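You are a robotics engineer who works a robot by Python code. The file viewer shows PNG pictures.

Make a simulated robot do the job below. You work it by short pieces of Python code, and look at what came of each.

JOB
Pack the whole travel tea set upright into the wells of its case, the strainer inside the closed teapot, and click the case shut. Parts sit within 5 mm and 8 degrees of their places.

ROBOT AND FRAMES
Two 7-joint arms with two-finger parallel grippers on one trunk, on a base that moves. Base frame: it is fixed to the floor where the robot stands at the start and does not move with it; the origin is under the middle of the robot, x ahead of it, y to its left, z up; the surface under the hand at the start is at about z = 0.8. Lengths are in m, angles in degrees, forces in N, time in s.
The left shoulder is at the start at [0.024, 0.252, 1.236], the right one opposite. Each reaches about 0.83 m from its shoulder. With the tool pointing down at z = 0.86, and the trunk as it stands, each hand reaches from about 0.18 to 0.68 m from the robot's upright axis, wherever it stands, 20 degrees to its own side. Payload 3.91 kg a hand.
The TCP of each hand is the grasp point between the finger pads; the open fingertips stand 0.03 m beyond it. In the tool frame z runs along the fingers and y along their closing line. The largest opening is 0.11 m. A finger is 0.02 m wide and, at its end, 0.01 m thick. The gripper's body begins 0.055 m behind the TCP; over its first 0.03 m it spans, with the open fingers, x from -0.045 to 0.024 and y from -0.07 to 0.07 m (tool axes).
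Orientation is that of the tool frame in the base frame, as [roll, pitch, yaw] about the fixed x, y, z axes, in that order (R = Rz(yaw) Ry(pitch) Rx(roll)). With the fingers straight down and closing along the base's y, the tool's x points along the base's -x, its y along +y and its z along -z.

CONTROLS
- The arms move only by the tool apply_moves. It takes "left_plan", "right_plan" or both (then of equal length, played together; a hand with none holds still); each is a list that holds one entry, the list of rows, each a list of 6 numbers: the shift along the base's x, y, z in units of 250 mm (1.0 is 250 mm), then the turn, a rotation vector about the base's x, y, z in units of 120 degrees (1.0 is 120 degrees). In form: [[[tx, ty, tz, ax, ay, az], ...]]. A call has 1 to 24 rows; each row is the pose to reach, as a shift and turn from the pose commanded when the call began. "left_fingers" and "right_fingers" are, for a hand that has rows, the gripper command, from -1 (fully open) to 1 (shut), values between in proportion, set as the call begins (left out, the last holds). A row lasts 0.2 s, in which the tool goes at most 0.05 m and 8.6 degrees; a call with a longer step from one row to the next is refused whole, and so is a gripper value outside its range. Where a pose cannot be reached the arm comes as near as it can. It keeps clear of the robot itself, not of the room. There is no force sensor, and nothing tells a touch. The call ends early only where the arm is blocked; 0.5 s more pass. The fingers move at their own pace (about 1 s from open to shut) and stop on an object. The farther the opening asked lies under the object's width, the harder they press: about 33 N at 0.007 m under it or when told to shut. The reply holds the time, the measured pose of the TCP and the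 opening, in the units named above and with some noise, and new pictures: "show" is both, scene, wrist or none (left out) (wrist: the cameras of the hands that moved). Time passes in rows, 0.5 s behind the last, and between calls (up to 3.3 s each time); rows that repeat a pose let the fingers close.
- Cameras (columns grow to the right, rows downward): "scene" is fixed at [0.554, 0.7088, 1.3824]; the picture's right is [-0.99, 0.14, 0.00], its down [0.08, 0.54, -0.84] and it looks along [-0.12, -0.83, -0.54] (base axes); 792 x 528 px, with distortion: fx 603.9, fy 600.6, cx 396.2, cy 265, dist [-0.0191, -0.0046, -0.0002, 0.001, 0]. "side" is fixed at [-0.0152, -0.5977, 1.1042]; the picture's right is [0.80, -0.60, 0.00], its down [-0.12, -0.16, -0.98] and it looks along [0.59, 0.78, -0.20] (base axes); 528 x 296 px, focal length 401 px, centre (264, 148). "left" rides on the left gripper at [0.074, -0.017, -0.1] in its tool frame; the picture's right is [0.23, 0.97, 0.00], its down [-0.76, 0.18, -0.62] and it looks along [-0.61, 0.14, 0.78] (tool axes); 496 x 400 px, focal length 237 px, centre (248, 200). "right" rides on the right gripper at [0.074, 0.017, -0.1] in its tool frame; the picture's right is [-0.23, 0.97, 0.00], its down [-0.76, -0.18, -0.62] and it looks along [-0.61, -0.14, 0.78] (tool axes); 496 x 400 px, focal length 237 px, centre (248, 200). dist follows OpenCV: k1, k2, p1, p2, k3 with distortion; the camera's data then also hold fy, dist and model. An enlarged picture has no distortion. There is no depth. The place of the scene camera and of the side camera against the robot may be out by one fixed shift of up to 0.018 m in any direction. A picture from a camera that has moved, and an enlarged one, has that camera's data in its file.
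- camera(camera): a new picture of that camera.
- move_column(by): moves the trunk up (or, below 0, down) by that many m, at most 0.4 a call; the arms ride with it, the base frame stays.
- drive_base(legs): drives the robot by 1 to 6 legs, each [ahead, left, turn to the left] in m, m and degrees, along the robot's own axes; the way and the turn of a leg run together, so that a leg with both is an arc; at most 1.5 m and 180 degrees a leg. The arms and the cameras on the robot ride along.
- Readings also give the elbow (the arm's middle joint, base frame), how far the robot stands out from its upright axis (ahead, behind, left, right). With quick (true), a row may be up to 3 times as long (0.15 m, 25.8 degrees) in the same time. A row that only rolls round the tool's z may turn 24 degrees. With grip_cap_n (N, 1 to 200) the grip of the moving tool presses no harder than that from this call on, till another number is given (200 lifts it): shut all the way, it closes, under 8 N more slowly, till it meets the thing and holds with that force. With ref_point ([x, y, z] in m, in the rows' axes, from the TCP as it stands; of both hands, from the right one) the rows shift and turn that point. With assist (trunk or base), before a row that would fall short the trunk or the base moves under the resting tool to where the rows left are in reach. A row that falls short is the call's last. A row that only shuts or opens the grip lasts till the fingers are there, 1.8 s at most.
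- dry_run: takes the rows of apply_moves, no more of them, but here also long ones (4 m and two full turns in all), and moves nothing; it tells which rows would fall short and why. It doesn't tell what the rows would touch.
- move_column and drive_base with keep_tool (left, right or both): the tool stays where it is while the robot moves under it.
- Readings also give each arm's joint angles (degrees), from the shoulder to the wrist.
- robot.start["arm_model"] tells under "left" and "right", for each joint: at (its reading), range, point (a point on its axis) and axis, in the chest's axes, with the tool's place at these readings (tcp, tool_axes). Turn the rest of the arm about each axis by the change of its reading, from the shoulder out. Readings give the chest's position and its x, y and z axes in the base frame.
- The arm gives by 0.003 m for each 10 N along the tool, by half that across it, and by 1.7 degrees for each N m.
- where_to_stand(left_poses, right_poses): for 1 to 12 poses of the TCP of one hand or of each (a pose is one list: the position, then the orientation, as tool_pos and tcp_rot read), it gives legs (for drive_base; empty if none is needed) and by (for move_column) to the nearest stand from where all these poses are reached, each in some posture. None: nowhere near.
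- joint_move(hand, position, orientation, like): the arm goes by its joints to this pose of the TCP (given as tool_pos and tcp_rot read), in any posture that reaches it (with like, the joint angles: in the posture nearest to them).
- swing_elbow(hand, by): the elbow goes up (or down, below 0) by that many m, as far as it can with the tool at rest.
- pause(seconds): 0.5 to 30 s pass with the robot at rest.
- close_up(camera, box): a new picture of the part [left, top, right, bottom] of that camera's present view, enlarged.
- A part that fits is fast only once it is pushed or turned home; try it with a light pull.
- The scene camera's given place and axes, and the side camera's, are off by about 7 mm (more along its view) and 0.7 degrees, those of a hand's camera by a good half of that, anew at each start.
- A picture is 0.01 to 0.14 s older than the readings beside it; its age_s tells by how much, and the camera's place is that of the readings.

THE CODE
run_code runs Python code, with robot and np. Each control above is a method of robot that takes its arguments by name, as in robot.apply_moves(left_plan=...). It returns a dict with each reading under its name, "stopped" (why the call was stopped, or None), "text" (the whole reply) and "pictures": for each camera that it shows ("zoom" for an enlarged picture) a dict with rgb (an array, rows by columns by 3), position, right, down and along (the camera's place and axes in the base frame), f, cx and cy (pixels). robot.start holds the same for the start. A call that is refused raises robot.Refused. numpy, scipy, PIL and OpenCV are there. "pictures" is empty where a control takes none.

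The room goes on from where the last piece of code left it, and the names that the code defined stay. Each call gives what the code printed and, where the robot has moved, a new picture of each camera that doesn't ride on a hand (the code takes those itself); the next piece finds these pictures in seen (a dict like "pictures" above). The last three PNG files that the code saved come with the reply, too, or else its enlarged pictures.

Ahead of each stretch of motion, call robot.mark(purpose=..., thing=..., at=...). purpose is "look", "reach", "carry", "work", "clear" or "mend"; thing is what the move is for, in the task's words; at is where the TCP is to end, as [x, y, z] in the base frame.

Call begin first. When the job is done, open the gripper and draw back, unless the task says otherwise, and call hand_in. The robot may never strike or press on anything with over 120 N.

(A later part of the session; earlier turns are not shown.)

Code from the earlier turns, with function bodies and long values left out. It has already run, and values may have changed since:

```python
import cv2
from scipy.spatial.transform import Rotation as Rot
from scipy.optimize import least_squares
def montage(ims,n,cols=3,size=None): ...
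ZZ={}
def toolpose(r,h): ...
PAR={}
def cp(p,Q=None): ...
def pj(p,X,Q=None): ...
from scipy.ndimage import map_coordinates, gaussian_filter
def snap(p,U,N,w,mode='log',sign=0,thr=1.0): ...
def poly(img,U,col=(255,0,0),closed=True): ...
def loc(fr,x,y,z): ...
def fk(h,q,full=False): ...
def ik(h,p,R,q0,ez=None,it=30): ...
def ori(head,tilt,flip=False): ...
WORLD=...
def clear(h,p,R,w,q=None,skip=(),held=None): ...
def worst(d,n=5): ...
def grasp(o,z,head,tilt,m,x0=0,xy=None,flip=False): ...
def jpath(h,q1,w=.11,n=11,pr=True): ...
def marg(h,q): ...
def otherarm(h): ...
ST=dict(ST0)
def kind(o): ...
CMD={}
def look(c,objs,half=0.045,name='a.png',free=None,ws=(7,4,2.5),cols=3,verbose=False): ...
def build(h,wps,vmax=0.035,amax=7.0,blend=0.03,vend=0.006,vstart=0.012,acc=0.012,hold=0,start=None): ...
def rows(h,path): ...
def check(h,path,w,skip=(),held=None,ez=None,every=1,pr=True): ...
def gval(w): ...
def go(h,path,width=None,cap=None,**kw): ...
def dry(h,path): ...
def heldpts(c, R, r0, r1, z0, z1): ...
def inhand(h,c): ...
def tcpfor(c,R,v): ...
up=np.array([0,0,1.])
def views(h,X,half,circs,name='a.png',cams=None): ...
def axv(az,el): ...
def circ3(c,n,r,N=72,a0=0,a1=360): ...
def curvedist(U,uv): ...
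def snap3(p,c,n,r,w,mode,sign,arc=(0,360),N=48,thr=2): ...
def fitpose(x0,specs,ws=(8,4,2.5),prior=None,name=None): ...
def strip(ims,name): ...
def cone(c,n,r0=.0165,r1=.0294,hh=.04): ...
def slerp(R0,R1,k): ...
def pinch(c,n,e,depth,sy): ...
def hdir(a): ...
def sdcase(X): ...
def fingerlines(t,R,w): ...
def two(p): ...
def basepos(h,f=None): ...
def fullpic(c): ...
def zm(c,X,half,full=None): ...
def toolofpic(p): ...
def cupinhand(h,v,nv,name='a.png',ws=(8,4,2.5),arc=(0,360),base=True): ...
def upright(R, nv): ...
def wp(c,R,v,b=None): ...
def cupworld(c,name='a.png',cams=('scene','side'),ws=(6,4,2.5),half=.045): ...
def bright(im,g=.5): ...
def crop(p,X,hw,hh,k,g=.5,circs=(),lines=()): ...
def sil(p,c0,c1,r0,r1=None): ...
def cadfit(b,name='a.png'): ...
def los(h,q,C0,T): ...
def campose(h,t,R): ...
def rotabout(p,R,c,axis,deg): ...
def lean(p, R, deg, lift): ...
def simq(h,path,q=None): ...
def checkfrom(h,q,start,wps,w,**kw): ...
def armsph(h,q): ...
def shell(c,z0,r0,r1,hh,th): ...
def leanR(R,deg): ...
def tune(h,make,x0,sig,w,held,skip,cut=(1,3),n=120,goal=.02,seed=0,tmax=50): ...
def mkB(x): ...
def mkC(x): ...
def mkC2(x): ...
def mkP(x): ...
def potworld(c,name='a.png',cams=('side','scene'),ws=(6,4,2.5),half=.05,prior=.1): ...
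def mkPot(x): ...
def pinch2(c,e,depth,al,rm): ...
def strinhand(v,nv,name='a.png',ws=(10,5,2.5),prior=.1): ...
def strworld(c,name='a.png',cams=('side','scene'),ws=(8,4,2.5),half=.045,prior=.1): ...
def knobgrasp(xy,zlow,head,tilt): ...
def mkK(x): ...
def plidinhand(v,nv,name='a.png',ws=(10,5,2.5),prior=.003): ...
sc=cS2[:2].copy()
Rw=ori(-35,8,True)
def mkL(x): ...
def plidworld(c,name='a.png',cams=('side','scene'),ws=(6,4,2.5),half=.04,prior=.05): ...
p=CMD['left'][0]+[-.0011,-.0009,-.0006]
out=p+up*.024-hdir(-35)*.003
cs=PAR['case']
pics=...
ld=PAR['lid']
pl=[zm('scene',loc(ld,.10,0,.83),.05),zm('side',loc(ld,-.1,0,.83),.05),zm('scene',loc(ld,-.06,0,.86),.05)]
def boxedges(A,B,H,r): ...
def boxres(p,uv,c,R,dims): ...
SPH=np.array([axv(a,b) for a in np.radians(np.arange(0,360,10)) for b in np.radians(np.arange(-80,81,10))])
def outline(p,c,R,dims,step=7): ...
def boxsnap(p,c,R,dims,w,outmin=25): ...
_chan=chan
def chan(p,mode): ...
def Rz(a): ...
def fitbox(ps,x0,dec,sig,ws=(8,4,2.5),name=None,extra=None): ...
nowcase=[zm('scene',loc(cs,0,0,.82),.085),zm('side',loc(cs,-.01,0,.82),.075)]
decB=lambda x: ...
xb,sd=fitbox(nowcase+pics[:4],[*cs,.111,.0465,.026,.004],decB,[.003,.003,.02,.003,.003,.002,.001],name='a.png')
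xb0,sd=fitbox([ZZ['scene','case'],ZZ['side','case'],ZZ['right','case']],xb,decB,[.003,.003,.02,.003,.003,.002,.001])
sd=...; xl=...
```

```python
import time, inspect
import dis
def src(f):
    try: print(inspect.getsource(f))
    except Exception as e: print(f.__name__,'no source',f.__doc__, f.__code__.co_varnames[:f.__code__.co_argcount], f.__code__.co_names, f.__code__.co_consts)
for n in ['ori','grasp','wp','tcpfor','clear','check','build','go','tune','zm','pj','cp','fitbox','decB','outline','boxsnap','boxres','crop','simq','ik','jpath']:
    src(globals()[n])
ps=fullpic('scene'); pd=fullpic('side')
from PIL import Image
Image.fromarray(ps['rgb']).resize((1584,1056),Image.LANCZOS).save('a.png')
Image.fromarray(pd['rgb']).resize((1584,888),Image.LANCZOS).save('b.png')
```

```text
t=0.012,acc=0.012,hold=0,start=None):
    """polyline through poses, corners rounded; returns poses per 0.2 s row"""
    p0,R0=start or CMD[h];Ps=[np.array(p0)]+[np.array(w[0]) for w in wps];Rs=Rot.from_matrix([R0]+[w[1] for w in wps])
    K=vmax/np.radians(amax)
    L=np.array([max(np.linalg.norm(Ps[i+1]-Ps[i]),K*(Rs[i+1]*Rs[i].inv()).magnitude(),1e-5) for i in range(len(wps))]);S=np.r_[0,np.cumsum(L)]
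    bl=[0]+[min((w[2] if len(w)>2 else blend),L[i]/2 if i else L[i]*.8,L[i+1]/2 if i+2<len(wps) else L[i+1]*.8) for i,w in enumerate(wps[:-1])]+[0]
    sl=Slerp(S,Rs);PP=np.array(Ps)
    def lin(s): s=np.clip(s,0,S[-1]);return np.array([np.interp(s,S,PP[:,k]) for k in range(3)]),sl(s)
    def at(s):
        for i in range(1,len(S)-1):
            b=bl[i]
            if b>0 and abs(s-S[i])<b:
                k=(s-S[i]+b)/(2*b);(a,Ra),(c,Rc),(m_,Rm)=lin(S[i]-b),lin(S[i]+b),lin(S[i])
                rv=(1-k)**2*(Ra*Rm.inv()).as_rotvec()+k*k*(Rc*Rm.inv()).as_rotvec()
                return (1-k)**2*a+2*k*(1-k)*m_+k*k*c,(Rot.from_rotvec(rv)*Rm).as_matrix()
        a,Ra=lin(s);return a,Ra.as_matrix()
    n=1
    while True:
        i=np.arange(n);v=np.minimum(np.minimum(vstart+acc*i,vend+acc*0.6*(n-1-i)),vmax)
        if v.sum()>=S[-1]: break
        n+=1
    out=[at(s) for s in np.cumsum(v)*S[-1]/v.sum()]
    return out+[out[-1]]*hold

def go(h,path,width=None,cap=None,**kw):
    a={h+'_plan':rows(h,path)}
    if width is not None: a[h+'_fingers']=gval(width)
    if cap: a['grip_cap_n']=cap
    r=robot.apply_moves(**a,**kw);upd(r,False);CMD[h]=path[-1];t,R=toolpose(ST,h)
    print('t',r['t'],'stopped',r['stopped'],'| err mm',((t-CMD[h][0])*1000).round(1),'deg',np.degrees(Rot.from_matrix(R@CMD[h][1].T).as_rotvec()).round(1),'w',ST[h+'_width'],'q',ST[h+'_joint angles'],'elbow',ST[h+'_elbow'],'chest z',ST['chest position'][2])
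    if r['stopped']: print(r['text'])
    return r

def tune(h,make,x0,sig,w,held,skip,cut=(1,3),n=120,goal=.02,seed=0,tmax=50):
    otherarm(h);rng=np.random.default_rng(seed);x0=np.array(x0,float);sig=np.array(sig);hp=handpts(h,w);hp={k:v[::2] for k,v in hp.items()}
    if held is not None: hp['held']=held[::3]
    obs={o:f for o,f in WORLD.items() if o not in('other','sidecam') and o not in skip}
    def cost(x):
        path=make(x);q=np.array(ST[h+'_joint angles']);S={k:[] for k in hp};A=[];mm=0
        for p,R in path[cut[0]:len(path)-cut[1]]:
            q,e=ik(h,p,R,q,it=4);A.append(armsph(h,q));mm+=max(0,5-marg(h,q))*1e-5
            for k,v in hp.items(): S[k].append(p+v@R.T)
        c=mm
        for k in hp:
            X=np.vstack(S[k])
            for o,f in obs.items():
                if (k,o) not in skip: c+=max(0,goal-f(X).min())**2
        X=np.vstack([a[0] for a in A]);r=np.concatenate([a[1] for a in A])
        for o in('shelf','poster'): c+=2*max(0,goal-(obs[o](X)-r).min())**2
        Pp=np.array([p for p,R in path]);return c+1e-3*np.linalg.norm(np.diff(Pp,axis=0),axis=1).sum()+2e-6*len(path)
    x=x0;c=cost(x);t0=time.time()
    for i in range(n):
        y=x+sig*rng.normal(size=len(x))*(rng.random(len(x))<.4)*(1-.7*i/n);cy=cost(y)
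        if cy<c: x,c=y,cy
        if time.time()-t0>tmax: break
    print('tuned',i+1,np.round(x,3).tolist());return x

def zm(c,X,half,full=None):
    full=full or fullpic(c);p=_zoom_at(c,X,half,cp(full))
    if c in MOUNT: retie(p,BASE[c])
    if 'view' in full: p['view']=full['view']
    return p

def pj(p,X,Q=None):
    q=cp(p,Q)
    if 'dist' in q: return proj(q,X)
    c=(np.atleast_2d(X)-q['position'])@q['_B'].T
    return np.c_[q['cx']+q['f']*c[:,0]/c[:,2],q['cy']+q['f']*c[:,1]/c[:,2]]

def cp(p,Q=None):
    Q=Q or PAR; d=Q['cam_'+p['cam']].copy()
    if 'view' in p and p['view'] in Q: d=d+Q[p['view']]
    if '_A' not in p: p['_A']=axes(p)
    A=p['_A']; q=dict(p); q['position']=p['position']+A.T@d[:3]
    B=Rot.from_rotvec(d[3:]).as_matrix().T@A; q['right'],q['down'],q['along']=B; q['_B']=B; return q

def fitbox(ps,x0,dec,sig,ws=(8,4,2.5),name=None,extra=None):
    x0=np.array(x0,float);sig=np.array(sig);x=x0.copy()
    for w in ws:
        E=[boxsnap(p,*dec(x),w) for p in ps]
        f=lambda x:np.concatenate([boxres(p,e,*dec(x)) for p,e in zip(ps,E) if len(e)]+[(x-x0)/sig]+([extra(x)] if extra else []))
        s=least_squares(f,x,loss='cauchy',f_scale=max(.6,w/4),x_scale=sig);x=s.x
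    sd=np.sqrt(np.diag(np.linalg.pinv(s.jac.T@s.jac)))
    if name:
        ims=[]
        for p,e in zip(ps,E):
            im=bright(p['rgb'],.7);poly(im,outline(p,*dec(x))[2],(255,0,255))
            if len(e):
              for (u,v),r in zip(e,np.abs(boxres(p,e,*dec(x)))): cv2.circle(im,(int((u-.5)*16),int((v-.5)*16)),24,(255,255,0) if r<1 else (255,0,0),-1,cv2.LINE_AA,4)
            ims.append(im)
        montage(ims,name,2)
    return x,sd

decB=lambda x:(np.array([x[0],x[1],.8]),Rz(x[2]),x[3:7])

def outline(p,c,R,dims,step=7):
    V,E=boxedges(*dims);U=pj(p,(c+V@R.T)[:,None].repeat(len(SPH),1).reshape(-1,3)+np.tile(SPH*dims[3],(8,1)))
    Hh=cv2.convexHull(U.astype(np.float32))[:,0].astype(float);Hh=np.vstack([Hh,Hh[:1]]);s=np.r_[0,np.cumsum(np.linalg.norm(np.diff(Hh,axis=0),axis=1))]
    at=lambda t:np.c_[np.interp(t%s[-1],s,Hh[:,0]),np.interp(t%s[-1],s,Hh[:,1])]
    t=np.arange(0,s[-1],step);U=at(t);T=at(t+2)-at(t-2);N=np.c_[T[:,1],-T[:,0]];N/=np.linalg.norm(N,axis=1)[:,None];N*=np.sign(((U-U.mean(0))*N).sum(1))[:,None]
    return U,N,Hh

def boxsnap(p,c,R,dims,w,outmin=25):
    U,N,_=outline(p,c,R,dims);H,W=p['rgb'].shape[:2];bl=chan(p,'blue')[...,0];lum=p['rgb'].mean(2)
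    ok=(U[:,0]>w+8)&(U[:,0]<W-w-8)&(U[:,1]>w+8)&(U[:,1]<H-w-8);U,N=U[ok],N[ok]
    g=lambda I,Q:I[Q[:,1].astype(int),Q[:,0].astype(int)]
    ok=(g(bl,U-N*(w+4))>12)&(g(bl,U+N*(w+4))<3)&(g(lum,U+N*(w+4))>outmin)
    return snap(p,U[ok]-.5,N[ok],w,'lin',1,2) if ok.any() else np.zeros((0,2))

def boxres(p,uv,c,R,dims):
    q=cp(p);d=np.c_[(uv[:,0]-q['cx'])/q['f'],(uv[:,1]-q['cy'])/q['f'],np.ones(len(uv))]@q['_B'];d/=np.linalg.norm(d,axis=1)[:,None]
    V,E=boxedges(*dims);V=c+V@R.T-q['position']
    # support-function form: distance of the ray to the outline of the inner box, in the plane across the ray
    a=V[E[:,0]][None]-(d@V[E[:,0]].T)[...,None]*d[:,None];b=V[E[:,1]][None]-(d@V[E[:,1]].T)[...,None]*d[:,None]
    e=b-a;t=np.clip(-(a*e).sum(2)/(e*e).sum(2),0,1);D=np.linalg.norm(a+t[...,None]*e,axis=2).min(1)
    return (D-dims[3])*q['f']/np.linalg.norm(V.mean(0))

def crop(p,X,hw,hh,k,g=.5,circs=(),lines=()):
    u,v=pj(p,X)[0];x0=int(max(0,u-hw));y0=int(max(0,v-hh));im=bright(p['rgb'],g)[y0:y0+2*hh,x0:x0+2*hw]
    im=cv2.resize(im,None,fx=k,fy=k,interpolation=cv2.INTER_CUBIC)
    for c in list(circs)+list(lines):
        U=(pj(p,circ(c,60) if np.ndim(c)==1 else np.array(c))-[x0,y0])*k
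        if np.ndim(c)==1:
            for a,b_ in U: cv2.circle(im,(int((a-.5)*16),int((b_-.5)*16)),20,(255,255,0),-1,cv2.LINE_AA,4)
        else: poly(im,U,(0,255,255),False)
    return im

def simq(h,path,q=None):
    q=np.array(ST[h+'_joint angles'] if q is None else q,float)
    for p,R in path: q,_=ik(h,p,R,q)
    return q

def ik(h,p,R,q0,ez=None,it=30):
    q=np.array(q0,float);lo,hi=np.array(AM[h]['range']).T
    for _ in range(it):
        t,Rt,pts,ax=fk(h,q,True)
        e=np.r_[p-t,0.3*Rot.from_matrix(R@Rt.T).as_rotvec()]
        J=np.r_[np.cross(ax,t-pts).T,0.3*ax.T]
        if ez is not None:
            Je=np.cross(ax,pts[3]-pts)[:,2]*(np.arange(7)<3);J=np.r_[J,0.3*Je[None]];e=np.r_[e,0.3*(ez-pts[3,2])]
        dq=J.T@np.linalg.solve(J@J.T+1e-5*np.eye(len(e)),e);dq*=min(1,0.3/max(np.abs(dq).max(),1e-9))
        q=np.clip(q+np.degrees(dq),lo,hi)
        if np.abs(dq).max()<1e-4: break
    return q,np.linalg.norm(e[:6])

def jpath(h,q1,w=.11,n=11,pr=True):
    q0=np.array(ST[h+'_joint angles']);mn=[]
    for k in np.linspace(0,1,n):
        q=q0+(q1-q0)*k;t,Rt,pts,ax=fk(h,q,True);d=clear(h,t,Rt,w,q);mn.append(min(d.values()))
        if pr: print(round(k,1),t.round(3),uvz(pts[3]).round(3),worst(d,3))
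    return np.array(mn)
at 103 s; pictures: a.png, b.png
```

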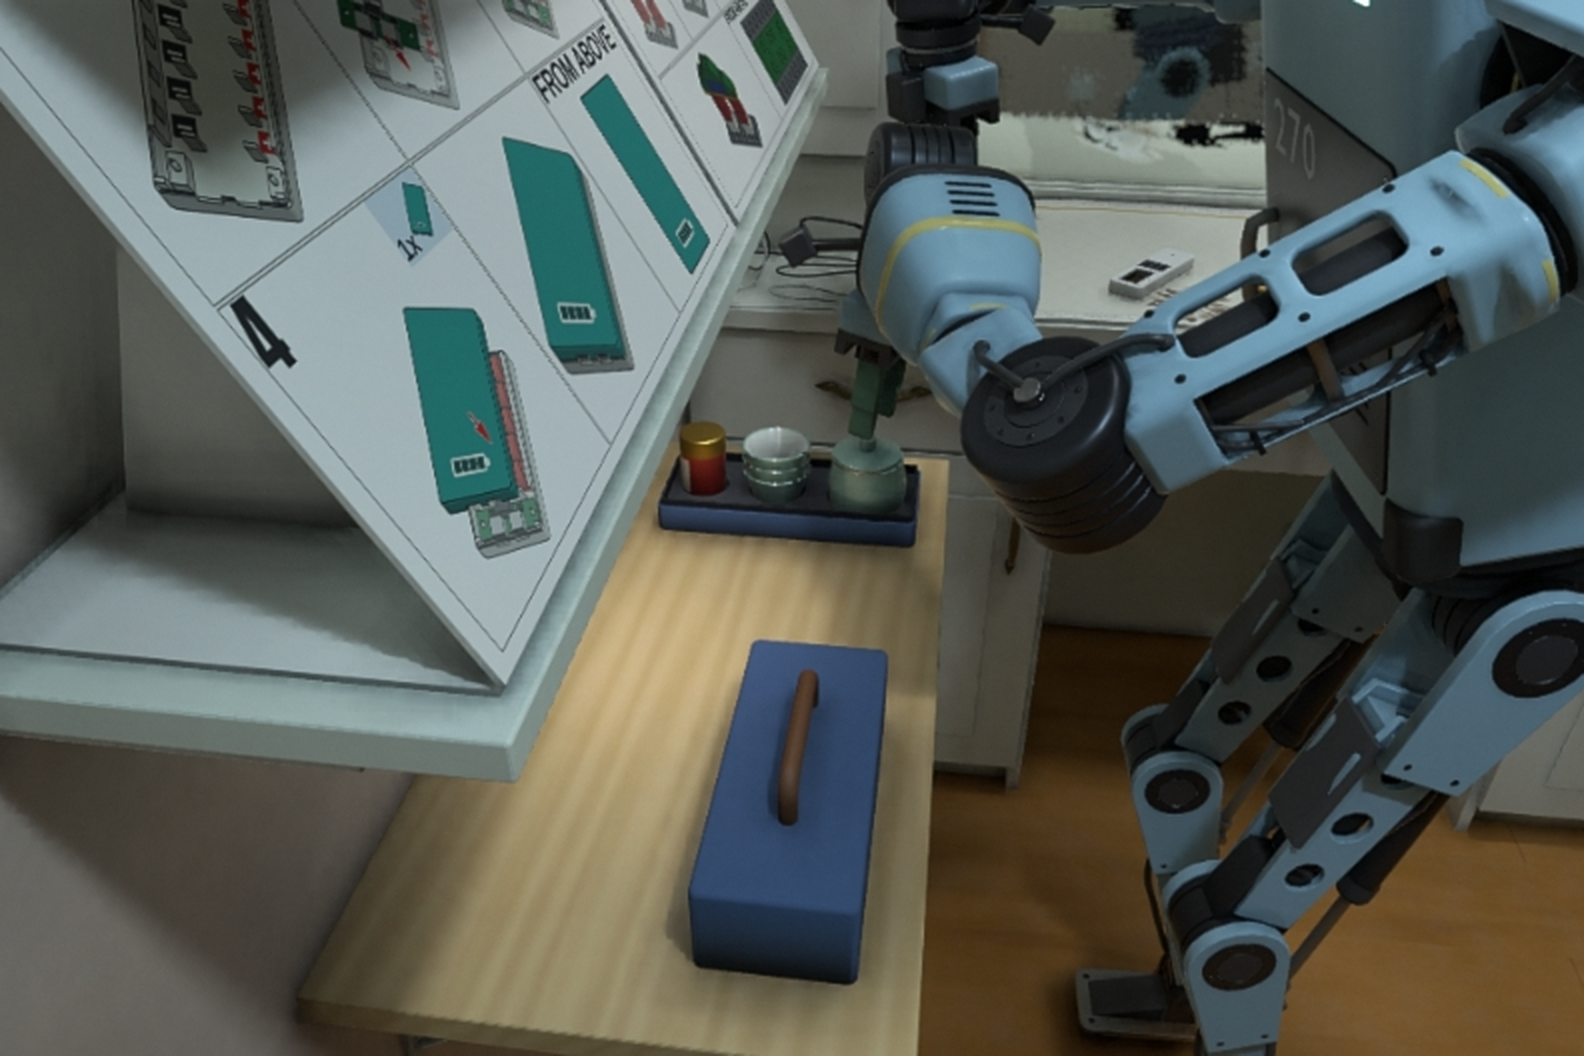

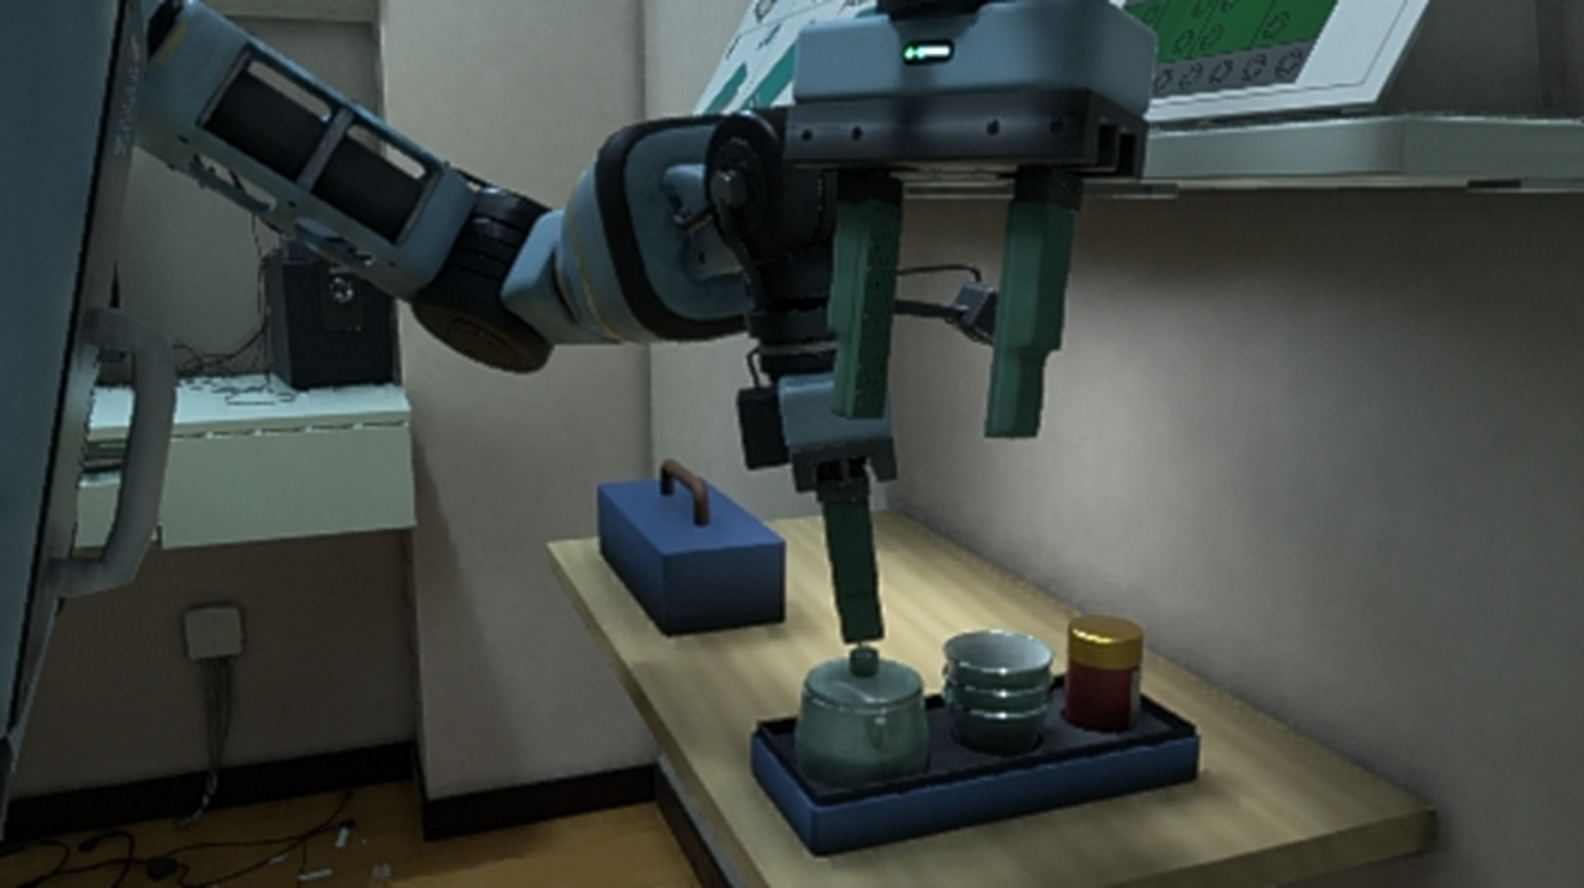

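```python
LIDC=np.array([.4744,.1912,.8925]);LIDY=74.03
CASEC=np.array([.4245,-.1780]);CASEY=-15.8
_pw=WORLD['pot']
WORLD['knob']=lambda X:np.maximum(np.linalg.norm(X[:,:2]-[.3627,-.1593],axis=1)-.03,X[:,2]-.883)
def lidgrip(tilt,m=.015,c=LIDC,head=LIDY): return grasp('lid',c[2],head,tilt,m,xy=c[:2])
otherarm('left')
q0=np.array(ST['left_joint angles'])
for tilt in (30,35,38):
    p,R=lidgrip(tilt)
    for ez in (1.05,1.10,1.15,1.2,1.25):
        q,e=ik('left',p,R,[80,40,-70,120,-80,100,-35],ez,it=100)
        print(tilt,ez,round(e,4),q.round(0),'marg',round(marg('left',q)),worst(clear('left',p,R,.034,q,skip=('handle',)),4))
    for zb in (.916,.985):
      p,R=lidgrip(tilt,c=np.r_[CASEC,zb],head=CASEY)
      for ez in (1.05,1.12,1.2):
        q,e=ik('left',p,R,[70,10,-70,100,-110,80,-100],ez,it=100)
        print('  case',zb,tilt,ez,round(e,4),q.round(0),'marg',round(marg('left',q)),worst(clear('left',p,R,.012,q,skip=('handle',)),4))
```

```text
30 1.05 0.0156 [  58.   38.  -58.  102. -146.  115.  -51.] marg 0 fing/lid 11, arm/shelf 14, arm/poster 37, cam/lid 71
30 1.1 0.0 [  71.   42.  -76.  102. -134.  110.  -41.] marg 5 fing/lid 11, arm/shelf 14, arm/poster 37, cam/lid 71
30 1.15 0.0 [  85.   43.  -94.  102. -124.  102.  -34.] marg 13 fing/lid 11, arm/shelf 14, arm/poster 37, cam/lid 71
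30 1.2 0.0 [  98.   41. -112.  102. -115.   92.  -28.] marg 23 fing/lid 11, arm/shelf 14, arm/poster 37, cam/lid 71
30 1.25 0.0 [ 110.   35. -129.  102. -107.   81.  -24.] marg 18 fing/lid 11, arm/shelf 14, arm/poster 37, cam/lid 71
  case 0.916 30 1.05 0.0 [  68.    5.  -77.   95. -154.   94. -107.] marg 10 fing/knob 27, fing/cupA 28, arm/other 32, fing/pot 45
  case 0.916 30 1.12 0.0 [  83.    6.  -93.   95. -140.   85.  -93.] marg 24 fing/knob 27, fing/cupA 28, arm/other 32, fing/pot 45
  case 0.916 30 1.2 0.0 [  99.    3. -110.   95. -128.   73.  -81.] marg 26 fing/knob 27, fing/cupA 28, arm/other 32, fing/pot 45
  case 0.985 30 1.05 0.0 [  67.    1.  -66.  100. -156.  105. -114.] marg 8 body/shelf 7, body/poster 27, arm/other 32, arm/shelf 33
  case 0.985 30 1.12 0.0 [  82.    6.  -81.  100. -140.   96.  -99.] marg 19 body/shelf 7, body/poster 27, arm/other 32, arm/shelf 33
  case 0.985 30 1.2 0.0 [  98.    6.  -97.  100. -127.   84.  -88.] marg 29 body/shelf 7, body/poster 27, arm/other 32, arm/shelf 33
35 1.05 0.0312 [  59.   37.  -61.  101. -150.  115.  -50.] marg 0 fing/lid 10, arm/shelf 20, arm/poster 44, cam/lid 61
35 1.1 0.0 [  72.   40.  -79.  101. -136.  113.  -40.] marg 2 fing/lid 10, arm/shelf 20, arm/poster 44, cam/lid 61
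35 1.15 0.0 [  86.   41.  -97.  101. -126.  105.  -32.] marg 10 fing/lid 10, arm/shelf 20, arm/poster 44, cam/lid 61
35 1.2 0.0 [  98.   38. -115.  101. -116.   95.  -26.] marg 20 fing/lid 10, arm/shelf 20, arm/poster 44, cam/lid 61
35 1.25 0.0 [ 110.   32. -131.  101. -107.   84.  -22.] marg 16 fing/lid 10, arm/shelf 20, arm/poster 38, cam/lid 61
  case 0.916 35 1.05 0.0 [  68.    6.  -80.   98. -158.   92. -103.] marg 6 fing/knob 27, fing/cupA 28, arm/other 37, fing/pot 46
  case 0.916 35 1.12 0.0 [  83.    6.  -96.   98. -146.   85.  -89.] marg 18 fing/knob 27, fing/cupA 28, arm/other 37, fing/pot 46
  case 0.916 35 1.2 0.0 [  99.    2. -112.   98. -134.   74.  -76.] marg 25 fing/knob 27, fing/cupA 28, arm/other 37, fing/pot 46
  case 0.985 35 1.05 0.0 [  68.    3.  -69.  102. -159.  103. -111.] marg 5 body/shelf 16, arm/other 31, body/other 37, body/poster 37
  case 0.985 35 1.12 0.0 [  82.    6.  -84.  102. -145.   95.  -97.] marg 19 body/shelf 16, arm/other 31, body/other 37, body/poster 37
  case 0.985 35 1.2 0.0 [  98.    6.  -99.  102. -133.   84.  -84.] marg 29 body/shelf 16, arm/other 31, body/other 37, body/poster 37
38 1.05 0.0404 [  60.   36.  -63.  101. -152.  115.  -49.] marg 0 fing/lid 11, arm/shelf 24, arm/poster 48, cam/lid 55
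38 1.1 0.0 [  73.   39.  -81.  101. -138.  115.  -39.] marg 0 fing/lid 11, arm/shelf 25, arm/poster 49, cam/lid 55
38 1.15 0.0 [  86.   39.  -99.  101. -127.  106.  -31.] marg 9 fing/lid 11, arm/shelf 25, arm/poster 49, cam/lid 55
38 1.2 0.0 [  99.   36. -116.  101. -117.   97.  -25.] marg 18 fing/lid 11, arm/shelf 25, arm/poster 46, cam/lid 55
38 1.25 0.0 [ 110.   30. -132.  101. -107.   86.  -20.] marg 15 fing/lid 11, arm/shelf 23, arm/poster 38, cam/lid 55
  case 0.916 38 1.05 0.0 [  69.    6.  -82.   99. -161.   92. -101.] marg 3 fing/knob 28, fing/cupA 28, arm/other 41, fing/pot 47
  case 0.916 38 1.12 0.0 [  84.    6.  -97.   99. -149.   85.  -87.] marg 15 fing/knob 28, fing/cupA 28, arm/other 41, fing/pot 47
  case 0.916 38 1.2 0.0 [  99.    2. -114.   99. -138.   75.  -73.] marg 25 fing/knob 28, fing/cupA 28, arm/other 41, fing/pot 47
  case 0.985 38 1.05 0.0 [  68.    3.  -71.  104. -162.  102. -110.] marg 2 body/shelf 22, arm/other 33, body/other 37, body/poster 43
  case 0.985 38 1.12 0.0 [  82.    6.  -85.  104. -148.   95.  -95.] marg 16 body/shelf 22, arm/other 33, body/other 37, body/poster 43
  case 0.985 38 1.2 0.0 [  98.    6. -100.  104. -136.   85.  -82.] marg 28 body/shelf 22, arm/other 33, body/other 37, body/poster 43
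at 103 s; pictures: none, as the robot has not moved
```

```python
TILT=36
pg,Rg=lidgrip(TILT)
pre=pg-Rg[:,2]*0.02+np.array([0,0,.014])
print('pg',pg,'pre',pre)
p0,R0=CMD['left']
for du in (0,-.02):
    mid=p0+np.array([0,0,.025])+.02*hdir(74)
    m2=(p0+pre)/2+np.array([0,0,.025])+du*hdir(-15.6)
    path=build('left',[(mid,slerp(R0,Rg,.05),.02),(m2,slerp(R0,Rg,.6),.08),(pre,Rg)],vmax=.04,amax=7.5)
    check('left',path,.04)
    dry('left',path)
    q=np.array(ST['left_joint angles'])
    for p,R in path:
        q,e=ik('left',p,R,q); print('   ',q.round(0),fk('left',q,True)[2][3].round(3))
q1,e=ik('left',pre,Rg,[80,40,-70,120,-80,100,-35],1.17,it=100);print(q1,e)
jpath('left',q1,.034)
```

```text
pg [0.4719742  0.1827235  0.90463525] pre [0.46873981 0.17142149 0.93481559]
15 rows; margin 0; end q [  86.   40.  -93.  104. -125.  111.  -32.] elbow [0.336 0.348 1.151] 
   arm/shelf -1@9, arm/poster 9@8, fing/handle 14@14, cam/shelf 19@1, fing/knob 20@0, body/shelf 27@9, fing/pot 39@0
dry: every row is in reach
    [  69.    6.  -72.   98. -130.  102.   54.] [0.322 0.165 1.054]
    [  70.    8.  -71.  100. -127.  105.   51.] [0.328 0.173 1.062]
    [  72.   10.  -71.  100. -124.  107.   45.] [0.334 0.185 1.07 ]
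    [  73.   12.  -72.  100. -121.  108.   38.] [0.34  0.197 1.079]
    [  75.   15.  -73.  100. -119.  110.   31.] [0.344 0.21  1.087]
    [  76.   17.  -75.  100. -117.  112.   23.] [0.348 0.222 1.096]
    [  78.   19.  -77.  100. -116.  114.   16.] [0.351 0.235 1.104]
    [  79.   22.  -79.  101. -116.  115.    8.] [0.352 0.252 1.112]
    [  81.   26.  -81.  101. -116.  115.   -0.] [0.352 0.271 1.121]
    [  82.   30.  -84.  102. -118.  115.   -9.] [0.35  0.293 1.129]
    [  83.   33.  -87.  103. -120.  114.  -17.] [0.346 0.312 1.137]
    [  84.   36.  -89.  103. -122.  113.  -23.] [0.342 0.328 1.143]
    [  85.   38.  -91.  104. -124.  112.  -28.] [0.339 0.338 1.147]
    [  85.   39.  -92.  104. -125.  111.  -31.] [0.337 0.345 1.15 ]
    [  86.   40.  -93.  104. -125.  111.  -32.] [0.336 0.348 1.151]
15 rows; margin 0; end q [  86.   40.  -94.  104. -125.  110.  -32.] elbow [0.337 0.348 1.155] 
   arm/shelf 5@12, fing/handle 14@11, cam/shelf 19@1, fing/knob 20@0, arm/poster 20@10, body/shelf 33@9, fing/pot 39@0
dry: every row is in reach
    [  69.    6.  -72.   98. -130.  102.   54.] [0.322 0.165 1.054]
    [  70.    8.  -71.  100. -127.  105.   51.] [0.328 0.173 1.062]
    [  71.   10.  -71.  101. -124.  107.   45.] [0.334 0.186 1.069]
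    [  73.   13.  -72.  101. -121.  109.   39.] [0.339 0.199 1.077]
    [  74.   15.  -73.  102. -119.  111.   32.] [0.343 0.213 1.084]
    [  76.   17.  -75.  103. -117.  113.   25.] [0.346 0.227 1.092]
    [  77.   20.  -77.  104. -116.  115.   18.] [0.348 0.241 1.1  ]
    [  79.   23.  -79.  104. -115.  115.   11.] [0.351 0.259 1.111]
    [  81.   27.  -82.  105. -115.  115.    2.] [0.351 0.278 1.122]
    [  82.   31.  -85.  105. -117.  115.   -7.] [0.349 0.298 1.132]
    [  84.   34.  -88.  105. -119.  114.  -15.] [0.346 0.316 1.14 ]
    [  85.   36.  -90.  104. -121.  113.  -22.] [0.342 0.33  1.146]
    [  86.   38.  -92.  104. -123.  111.  -27.] [0.34  0.339 1.15 ]
    [  86.   39.  -93.  104. -124.  111.  -30.] [0.338 0.345 1.153]
    [  86.   40.  -94.  104. -125.  110.  -32.] [0.337 0.348 1.155]
[  90.3256526    39.56030606  -98.87873578  103.70297142 -121.64472723
  107.56886943  -29.79863447] 5.27708203363467e-08
0.0 [ 0.357 -0.156  0.926] [0.264 0.24  1.049] fing/knob 11, fing/pot 30, cam/shelf 39
0.1 [ 0.374 -0.127  0.919] [0.267 0.26  1.06 ] fing/knob 3, fing/pot 22, arm/shelf 40
0.2 [ 0.39  -0.097  0.915] [0.27  0.28  1.071] fing/knob 12, fing/pot 20, arm/shelf 33
0.3 [ 0.405 -0.066  0.912] [0.271 0.3   1.082] arm/shelf 28, fing/knob 37, arm/poster 43
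0.4 [ 0.42  -0.034  0.911] [0.271 0.319 1.095] arm/shelf 22, arm/poster 39, body/knob 59
0.5 [ 0.433 -0.     0.912] [0.269 0.338 1.107] arm/shelf 18, arm/poster 35, fing/lid 61
0.6 [0.444 0.034 0.914] [0.265 0.357 1.12 ] arm/shelf 14, arm/poster 32, fing/lid 38
0.7 [0.454 0.068 0.918] [0.26  0.375 1.133] arm/shelf 11, fing/lid 22, arm/poster 30
0.8 [0.461 0.102 0.923] [0.254 0.392 1.146] arm/shelf 8, fing/handle 13, fing/lid 23
0.9 [0.466 0.137 0.928] [0.246 0.409 1.158] fing/handle 0, arm/shelf 6, arm/poster 26
1.0 [0.469 0.171 0.935] [0.236 0.425 1.17 ] arm/shelf 5, fing/handle 11, arm/poster 25
at 103 s; pictures: scene, side
```

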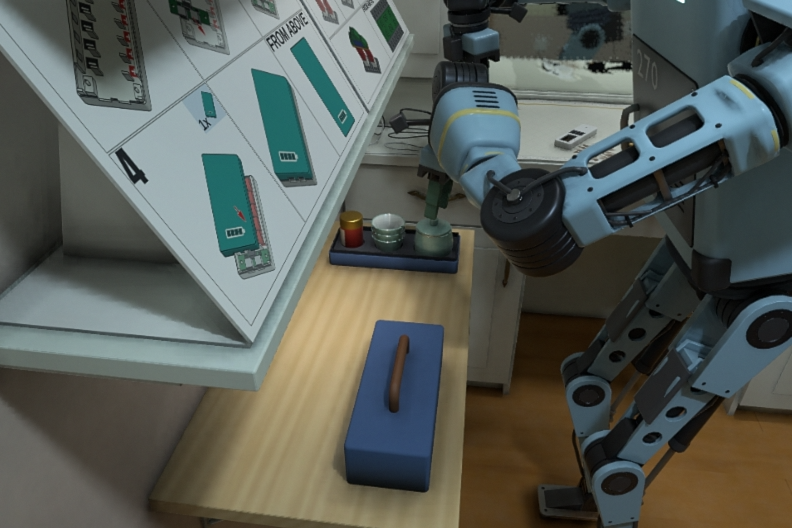

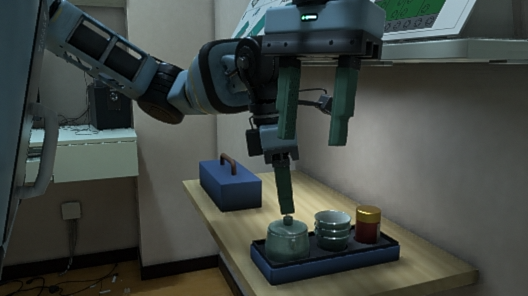

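```python
def lidgrip(tilt,roll,m=.015,c=LIDC,head=LIDY):
    R=Rot.from_rotvec(np.radians(-roll)*hdir(head)).as_matrix()@ori(head,tilt)
    return np.array(c)-R[:,2]*(.03-m),R
for tilt,roll in ((36,0),(36,10),(36,15),(33,15),(36,20),(40,12)):
    p,R=lidgrip(tilt,roll)
    print('tilt,roll',tilt,roll,'z axis',R[:,2].round(2))
    for ez in (1.10,1.15):
        q,e=ik('left',p,R,[80,40,-70,120,-80,100,-35],ez,it=100)
        print('  pick',ez,round(e,4),q.round(0),'marg',round(marg('left',q)),worst(clear('left',p,R,.034,q,skip=('handle',)),4))
    for zb in (.916,.985):
      p,R=lidgrip(tilt,roll,c=np.r_[CASEC,zb],head=CASEY)
      for ez in (1.08,):
        q,e=ik('left',p,R,[70,10,-70,100,-110,80,-100],ez,it=100)
        print('  case',zb,ez,round(e,4),q.round(0),'marg',round(marg('left',q)),worst(clear('left',p,R,.012,q,skip=('handle','knob','cupA','pot')),4))
```

```text
tilt,roll 36 0 z axis [ 0.16  0.57 -0.81]
  pick 1.1 0.0 [  72.   40.  -80.  101. -137.  114.  -39.] marg 1 fing/lid 10, arm/shelf 22, arm/poster 46, cam/lid 59
  pick 1.15 0.0 [  86.   40.  -98.  101. -126.  105.  -32.] marg 10 fing/lid 10, arm/shelf 22, arm/poster 46, cam/lid 59
  case 0.916 1.08 0.0 [  75.    6.  -87.   98. -154.   89.  -96.] marg 10 arm/other 38, fing/cad 53, body/shelf 62, fing/case 66
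  case 0.985 1.08 0.0 [  74.    5.  -76.  103. -153.  100. -104.] marg 11 body/shelf 18, arm/other 32, body/other 37, body/poster 39
tilt,roll 36 10 z axis [ 0.3   0.53 -0.8 ]
  pick 1.1 0.0 [  71.   43.  -81.  107. -143.  110.  -32.] marg 5 fing/lid 6, arm/shelf 46, cam/lid 57, body/lid 62
  pick 1.15 0.0 [  85.   43.  -99.  107. -134.  103.  -24.] marg 12 fing/lid 6, arm/shelf 46, cam/lid 57, body/lid 62
  case 0.916 1.08 0.0 [  75.   11.  -87.  102. -153.   80.  -91.] marg 11 fing/cad 53, body/shelf 56, fing/case 64, arm/other 65
  case 0.985 1.08 0.0 [  74.   10.  -76.  107. -151.   91.  -98.] marg 13 body/shelf 15, body/poster 35, arm/shelf 46, body/other 46
tilt,roll 36 15 z axis [ 0.36  0.51 -0.78]
  pick 1.1 0.0 [  71.   44.  -82.  110. -147.  108.  -29.] marg 7 fing/lid 4, cam/lid 56, body/lid 58, arm/shelf 60
  pick 1.15 0.0 [  85.   44. -100.  110. -138.  102.  -19.] marg 13 fing/lid 4, cam/lid 56, body/lid 58, arm/shelf 60
  case 0.916 1.08 0.0 [  75.   14.  -88.  103. -153.   75.  -88.] marg 11 fing/cad 52, body/shelf 55, fing/case 63, arm/shelf 74
  case 0.985 1.08 0.0 [  74.   12.  -76.  108. -150.   86.  -95.] marg 14 body/shelf 15, body/poster 34, arm/shelf 46, body/other 53
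tilt,roll 33 15 z axis [ 0.36  0.46 -0.81]
  pick 1.1 0.0 [  70.   46.  -80.  111. -146.  106.  -30.] marg 9 fing/lid 4, arm/shelf 58, body/lid 61, cam/lid 62
  pick 1.15 0.0 [  84.   46.  -99.  111. -137.   99.  -21.] marg 16 fing/lid 4, arm/shelf 58, body/lid 61, cam/lid 62
  case 0.916 1.08 0.0 [  75.   14.  -86.  102. -149.   75.  -91.] marg 15 body/shelf 49, fing/cad 52, fing/case 63, arm/shelf 64
  case 0.985 1.08 0.0 [  74.   12.  -74.  107. -146.   86.  -97.] marg 18 body/shelf 9, body/poster 28, arm/shelf 39, arm/poster 53
tilt,roll 36 20 z axis [ 0.43  0.49 -0.76]
  pick 1.1 0.0 [  70.   45.  -84.  112. -151.  107.  -25.] marg 8 fing/lid 2, body/lid 53, cam/lid 55, fing/table 66
  pick 1.15 0.0 [  85.   45. -102.  112. -142.  101.  -15.] marg 14 fing/lid 2, body/lid 53, cam/lid 55, fing/table 66
  case 0.916 1.08 0.0 [  75.   16.  -88.  105. -153.   70.  -85.] marg 11 fing/cad 51, body/shelf 54, fing/case 62, arm/shelf 75
  case 0.985 1.08 0.0 [  74.   15.  -76.  110. -149.   81.  -92.] marg 15 body/shelf 13, body/poster 33, arm/shelf 46, body/other 60
tilt,roll 40 12 z axis [ 0.33  0.57 -0.75]
  pick 1.1 0.0 [  72.   42.  -84.  107. -146.  112.  -29.] marg 3 fing/lid 5, cam/lid 50, arm/shelf 55, body/lid 56
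  pick 1.15 0.0 [  86.   41. -102.  107. -136.  105.  -20.] marg 10 fing/lid 5, cam/lid 50, arm/shelf 55, body/lid 56
  case 0.916 1.08 0.0 [  75.   12.  -90.  104. -158.   78.  -86.] marg 6 fing/cad 53, fing/case 64, body/shelf 64, arm/other 74
  case 0.985 1.08 0.0 [  74.   11.  -78.  109. -155.   88.  -94.] marg 9 body/shelf 22, body/poster 42, body/other 49, arm/shelf 54
at 103 s; pictures: none, as the robot has not moved
```

```python
TILT,ROLL=37,10
pg,Rg=lidgrip(TILT,ROLL,.0145)
pre=pg-Rg[:,2]*0.016+np.array([0,0,.010])
print('pg',pg,'pre',pre)
p0,R0=CMD['left']
def mk(x):
    mid=p0+np.array([0,0,x[0]])+x[1]*hdir(74)+x[5]*hdir(-15.6)
    m2=(p0+pre)/2+np.array([0,0,x[2]])+x[3]*hdir(-15.6)
    return build('left',[(mid,slerp(R0,Rg,.06),.02),(m2,slerp(R0,Rg,x[4]),.08),(pre,Rg)],vmax=.04,amax=7.5)
for x in ([.016,.022,.015,-.01,.6,-.003],[.016,.022,.012,-.015,.55,-.003]):
    path=mk(x)
    check('left',path,.034)
    q=np.array(ST['left_joint angles']);L=[]
    for p,R in path:
        q,e=ik('left',p,R,q); L.append(q[5].round())
    print(L)
r=robot.dry_run(left_plan=rows('left',path));print(r['text'][:600])
```

```text
pg [0.46976691 0.1828233  0.90469079] pre [0.46498436 0.17417638 0.92727483]
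15 rows; margin 1; end q [  86.   42.  -97.  110. -133.  107.  -23.] elbow [0.33  0.36  1.153] 
   fing/handle 9@14, fing/knob 17@0, cam/shelf 27@1, fing/lid 29@14, arm/shelf 29@8, fing/pot 36@0, arm/poster 39@6
[np.float64(102.0), np.float64(105.0), np.float64(107.0), np.float64(108.0), np.float64(110.0), np.float64(112.0), np.float64(113.0), np.float64(114.0), np.float64(113.0), np.float64(113.0), np.float64(111.0), np.float64(110.0), np.float64(109.0), np.float64(108.0), np.float64(107.0)]
15 rows; margin 2; end q [  86.   42.  -96.  110. -133.  108.  -24.] elbow [0.33  0.36  1.152] 
   fing/handle 9@14, fing/knob 17@0, cam/shelf 27@1, fing/lid 29@14, arm/shelf 31@9, fing/pot 36@0, arm/poster 43@7
[np.float64(102.0), np.float64(104.0), np.float64(106.0), np.float64(108.0), np.float64(110.0), np.float64(111.0), np.float64(112.0), np.float64(113.0), np.float64(113.0), np.float64(112.0), np.float64(111.0), np.float64(110.0), np.float64(109.0), np.float64(108.0), np.float64(108.0)]
every row is in reach
at 103 s; pictures: scene, side
```

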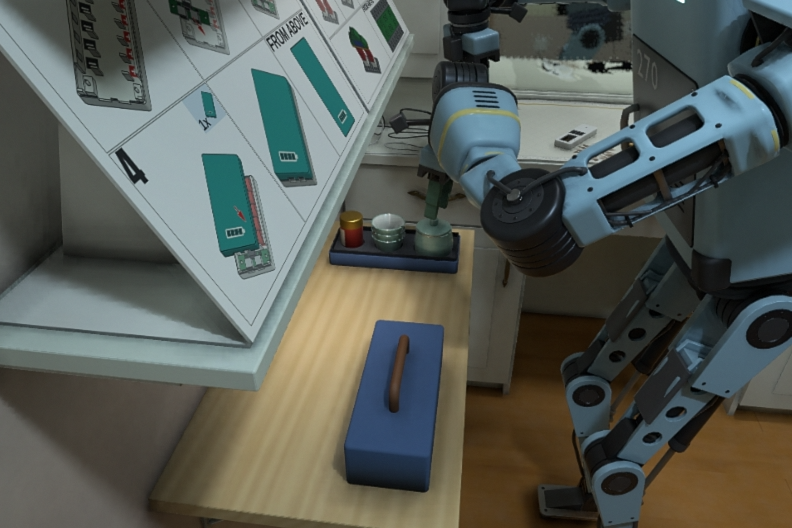

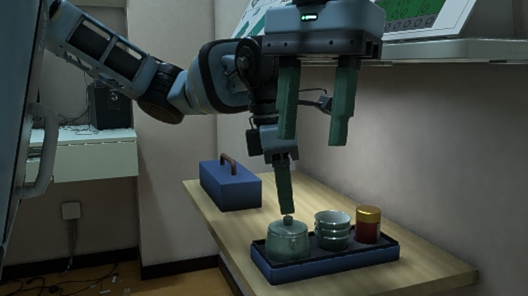

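```python
robot.mark(purpose='reach',thing='case lid',at=pg.round(4).tolist())
r=go('left',path)
pl=fullpic('left')
t,R=toolpose(ST,'left')
LF=(LIDC.copy(),Rz(np.radians(LIDY)))
def barlines(c=LIDC,yaw=LIDY,hl=.04,r=.006):
    d=hdir(yaw);n=hdir(yaw+90)
    return [[c-d*hl+n*s*r,c+d*hl+n*s*r] for s in(-1,0,1)]
z=zm('left',LIDC,.05,pl)
im=bright(z['rgb'],.6).copy()
for l in barlines(): poly(im,pj(z,np.array(l)),(0,255,255),False)
for l in fingerlines(*toolofpic(z),ST['left_width']): poly(im,pj(z,np.array(l)),(255,255,0),False)
Image.fromarray(im).save('a.png')
Image.fromarray(bright(pl['rgb'],.6)).resize((992,800),Image.LANCZOS).save('b.png')
```

```text
t 106.1 stopped None | err mm [-0.5 -0.1 -0.3] deg [ 0.  -0.1  0.2] w 0.0341 q [98.2, 39.7, -112.5, 109.5, -124.5, 99.3, -16.5] elbow [0.346, 0.3461, 1.2002] chest z 1.241
at 106 s; pictures: scene, side, a.png, b.png
```

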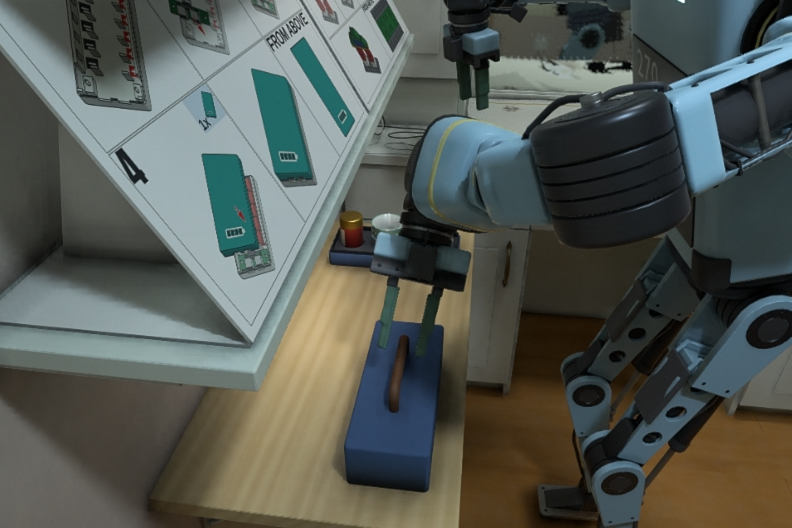

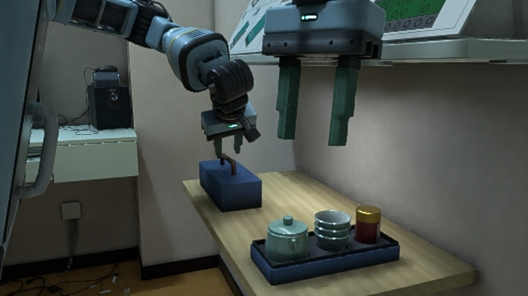

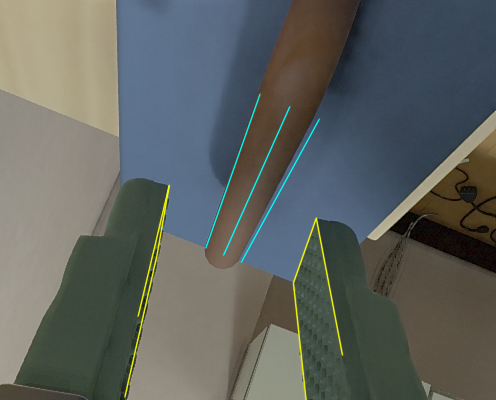

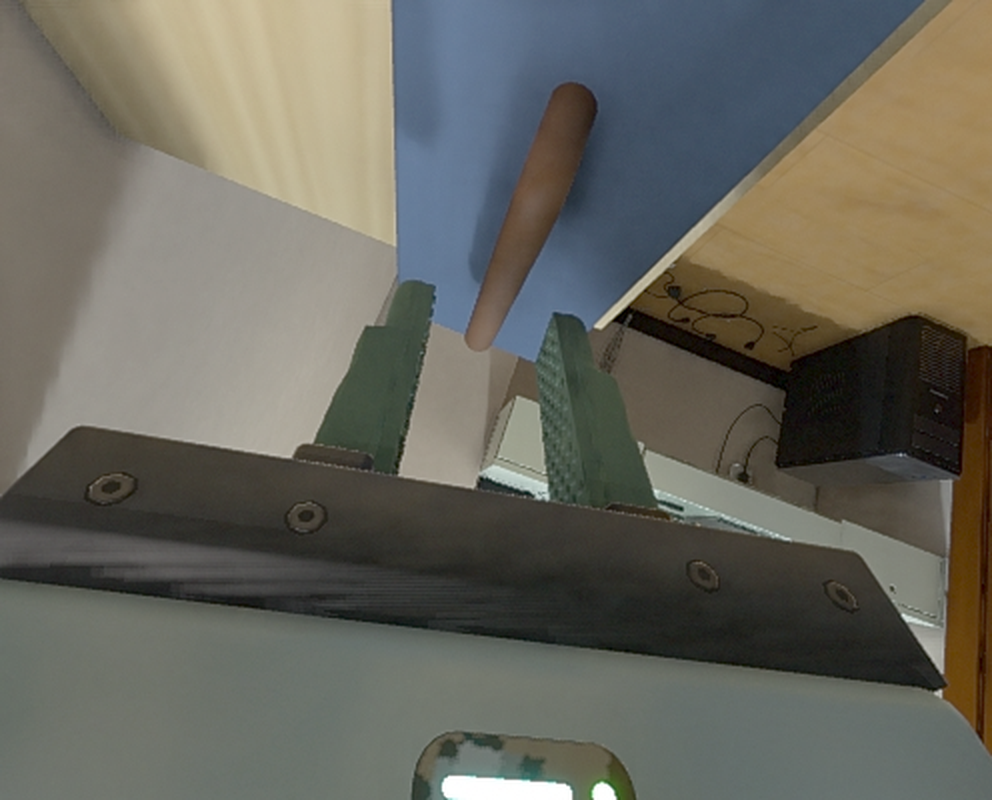

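```python
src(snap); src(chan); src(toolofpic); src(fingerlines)
def barfit(z,c,yaw,hl=.03):
    d=hdir(yaw);n=hdir(yaw+90);q=cp(z);out=[]
    rgb=z['rgb'].astype(float);ch=(rgb[...,0]-rgb[...,2])
    for s in np.linspace(-hl,hl,13):
        X=c+d*s;view=X-q['position'];e=np.cross(d,view);e/=np.linalg.norm(e);e*=np.sign(e@n)
        ts=np.linspace(-.011,.011,221);U=pj(z,X+ts[:,None]*e)
        from scipy.ndimage import map_coordinates
        v=map_coordinates(ch,[U[:,1]-.5,U[:,0]-.5],order=1)
        r=[]
        for sg in(-1,1):
            vi=np.median(v[(ts*sg>.003)&(ts*sg<.0045)]);vo=np.median(v[(ts*sg>.008)&(ts*sg<.0095)])
            m=(ts*sg>.003)&(ts*sg<.0095);fr=np.clip((v[m]-vo)/(vi-vo),0,1);r.append(sg*(.003+fr.sum()*.0001))
        out.append((s,(r[0]+r[1])/2,(r[1]-r[0])/2))
    return np.array(out),e
o,e=barfit(z,LIDC,LIDY);print((o*1000).round(2),e)
tt,RR=toolofpic(z);print(tt,CMD['left'][0],(tt-CMD['left'][0])*1000,np.degrees(Rot.from_matrix(RR@CMD['left'][1].T).as_rotvec()))
```

```text
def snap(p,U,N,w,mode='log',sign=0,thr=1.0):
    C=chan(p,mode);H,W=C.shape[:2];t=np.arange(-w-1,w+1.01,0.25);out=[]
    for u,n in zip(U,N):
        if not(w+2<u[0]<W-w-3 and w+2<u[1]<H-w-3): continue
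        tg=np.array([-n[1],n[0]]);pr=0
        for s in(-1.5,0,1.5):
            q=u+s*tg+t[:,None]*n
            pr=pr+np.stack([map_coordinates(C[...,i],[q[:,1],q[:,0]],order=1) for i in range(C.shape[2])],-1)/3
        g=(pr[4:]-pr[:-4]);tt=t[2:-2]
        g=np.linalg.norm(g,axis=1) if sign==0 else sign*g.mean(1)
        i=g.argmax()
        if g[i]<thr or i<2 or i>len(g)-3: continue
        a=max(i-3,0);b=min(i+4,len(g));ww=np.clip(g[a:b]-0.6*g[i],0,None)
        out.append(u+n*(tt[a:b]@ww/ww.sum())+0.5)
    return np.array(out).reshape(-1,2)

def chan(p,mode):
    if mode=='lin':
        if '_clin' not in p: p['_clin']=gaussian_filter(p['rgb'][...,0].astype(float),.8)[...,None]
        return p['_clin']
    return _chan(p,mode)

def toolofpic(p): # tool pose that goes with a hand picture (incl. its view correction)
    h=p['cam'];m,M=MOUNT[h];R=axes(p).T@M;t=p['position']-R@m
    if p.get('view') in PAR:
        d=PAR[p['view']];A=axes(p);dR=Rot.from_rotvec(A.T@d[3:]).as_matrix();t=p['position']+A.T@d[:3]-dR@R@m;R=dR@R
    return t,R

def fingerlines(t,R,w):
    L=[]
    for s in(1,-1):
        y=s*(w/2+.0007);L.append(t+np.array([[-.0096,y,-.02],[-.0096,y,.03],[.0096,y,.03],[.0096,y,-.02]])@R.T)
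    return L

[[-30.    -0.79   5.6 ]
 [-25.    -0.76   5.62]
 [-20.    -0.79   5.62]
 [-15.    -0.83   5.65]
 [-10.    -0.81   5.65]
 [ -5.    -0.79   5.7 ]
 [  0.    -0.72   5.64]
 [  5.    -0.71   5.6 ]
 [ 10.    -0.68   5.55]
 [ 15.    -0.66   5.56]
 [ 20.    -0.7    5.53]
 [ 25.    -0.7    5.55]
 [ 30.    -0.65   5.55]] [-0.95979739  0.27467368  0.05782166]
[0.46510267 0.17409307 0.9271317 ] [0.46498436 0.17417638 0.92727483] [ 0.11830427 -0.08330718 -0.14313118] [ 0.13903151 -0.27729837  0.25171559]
at 106 s; pictures: none, as the robot has not moved
```

```python
LIDC2=LIDC+0.0006*hdir(LIDY-90)
pg,Rg=lidgrip(TILT,ROLL,.0145,c=LIDC2)
path=build('left',[(pg,Rg)],vmax=.012,vstart=.006,acc=.005,vend=.003)
check('left',path,.034)
robot.mark(purpose='reach',thing='case lid',at=pg.round(4).tolist())
r=go('left',path)
pl=fullpic('left');z=zm('left',LIDC2,.05,pl)
o,e=barfit(z,LIDC2,LIDY);print((o*1000).round(2)[::2],e)
im=bright(z['rgb'],.6).copy()
for l in barlines(LIDC2): poly(im,pj(z,np.array(l)),(0,255,255),False)
for l in fingerlines(*toolofpic(z),ST['left_width']): poly(im,pj(z,np.array(l)),(255,255,0),False)
z2=zm('scene',LIDC2,.06);im2=bright(z2['rgb'],.6).copy()
for l in barlines(LIDC2): poly(im2,pj(z2,np.array(l)),(0,255,255),False)
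for l in fingerlines(*CMD['left'],ST['left_width']): poly(im2,pj(z2,np.array(l)),(255,255,0),False)
Image.fromarray(im).save('a.png');Image.fromarray(im2).save('b.png')
tt,RR=toolofpic(z);print((tt-CMD['left'][0])*1000,np.degrees(Rot.from_matrix(RR@CMD['left'][1].T).as_rotvec()))
```

```text
5 rows; margin 16; end q [  96.   40. -114.  107. -127.   96.  -17.] elbow [0.344 0.348 1.191] 
   fing/handle 6@4, fing/lid 6@4, body/handle 35@4, arm/shelf 39@0, body/shelf 53@0, cam/lid 56@4, arm/poster 59@0
t 107.6 stopped None | err mm [-1.6  0.   0. ] deg [ 0.1 -0.2  0.3] w 0.0341 q [96.1, 39.8, -113.6, 107.0, -126.7, 96.7, -16.9] elbow [0.3419, 0.347, 1.1903] chest z 1.241
[[-30.    -0.64   5.55]
 [-20.    -0.65   5.55]
 [-10.    -0.66   5.44]
 [  0.    -0.66   5.39]
 [ 10.    -0.68   5.42]
 [ 20.    -0.87   5.23]
 [ 30.    -0.48   4.57]] [-0.95330184  0.2728148   0.12956729]
[ 0.04467938  0.02968391 -0.13140299] [ 0.15280231 -0.19216482  0.2965661 ]
at 108 s; pictures: scene, side, a.png, b.png
```

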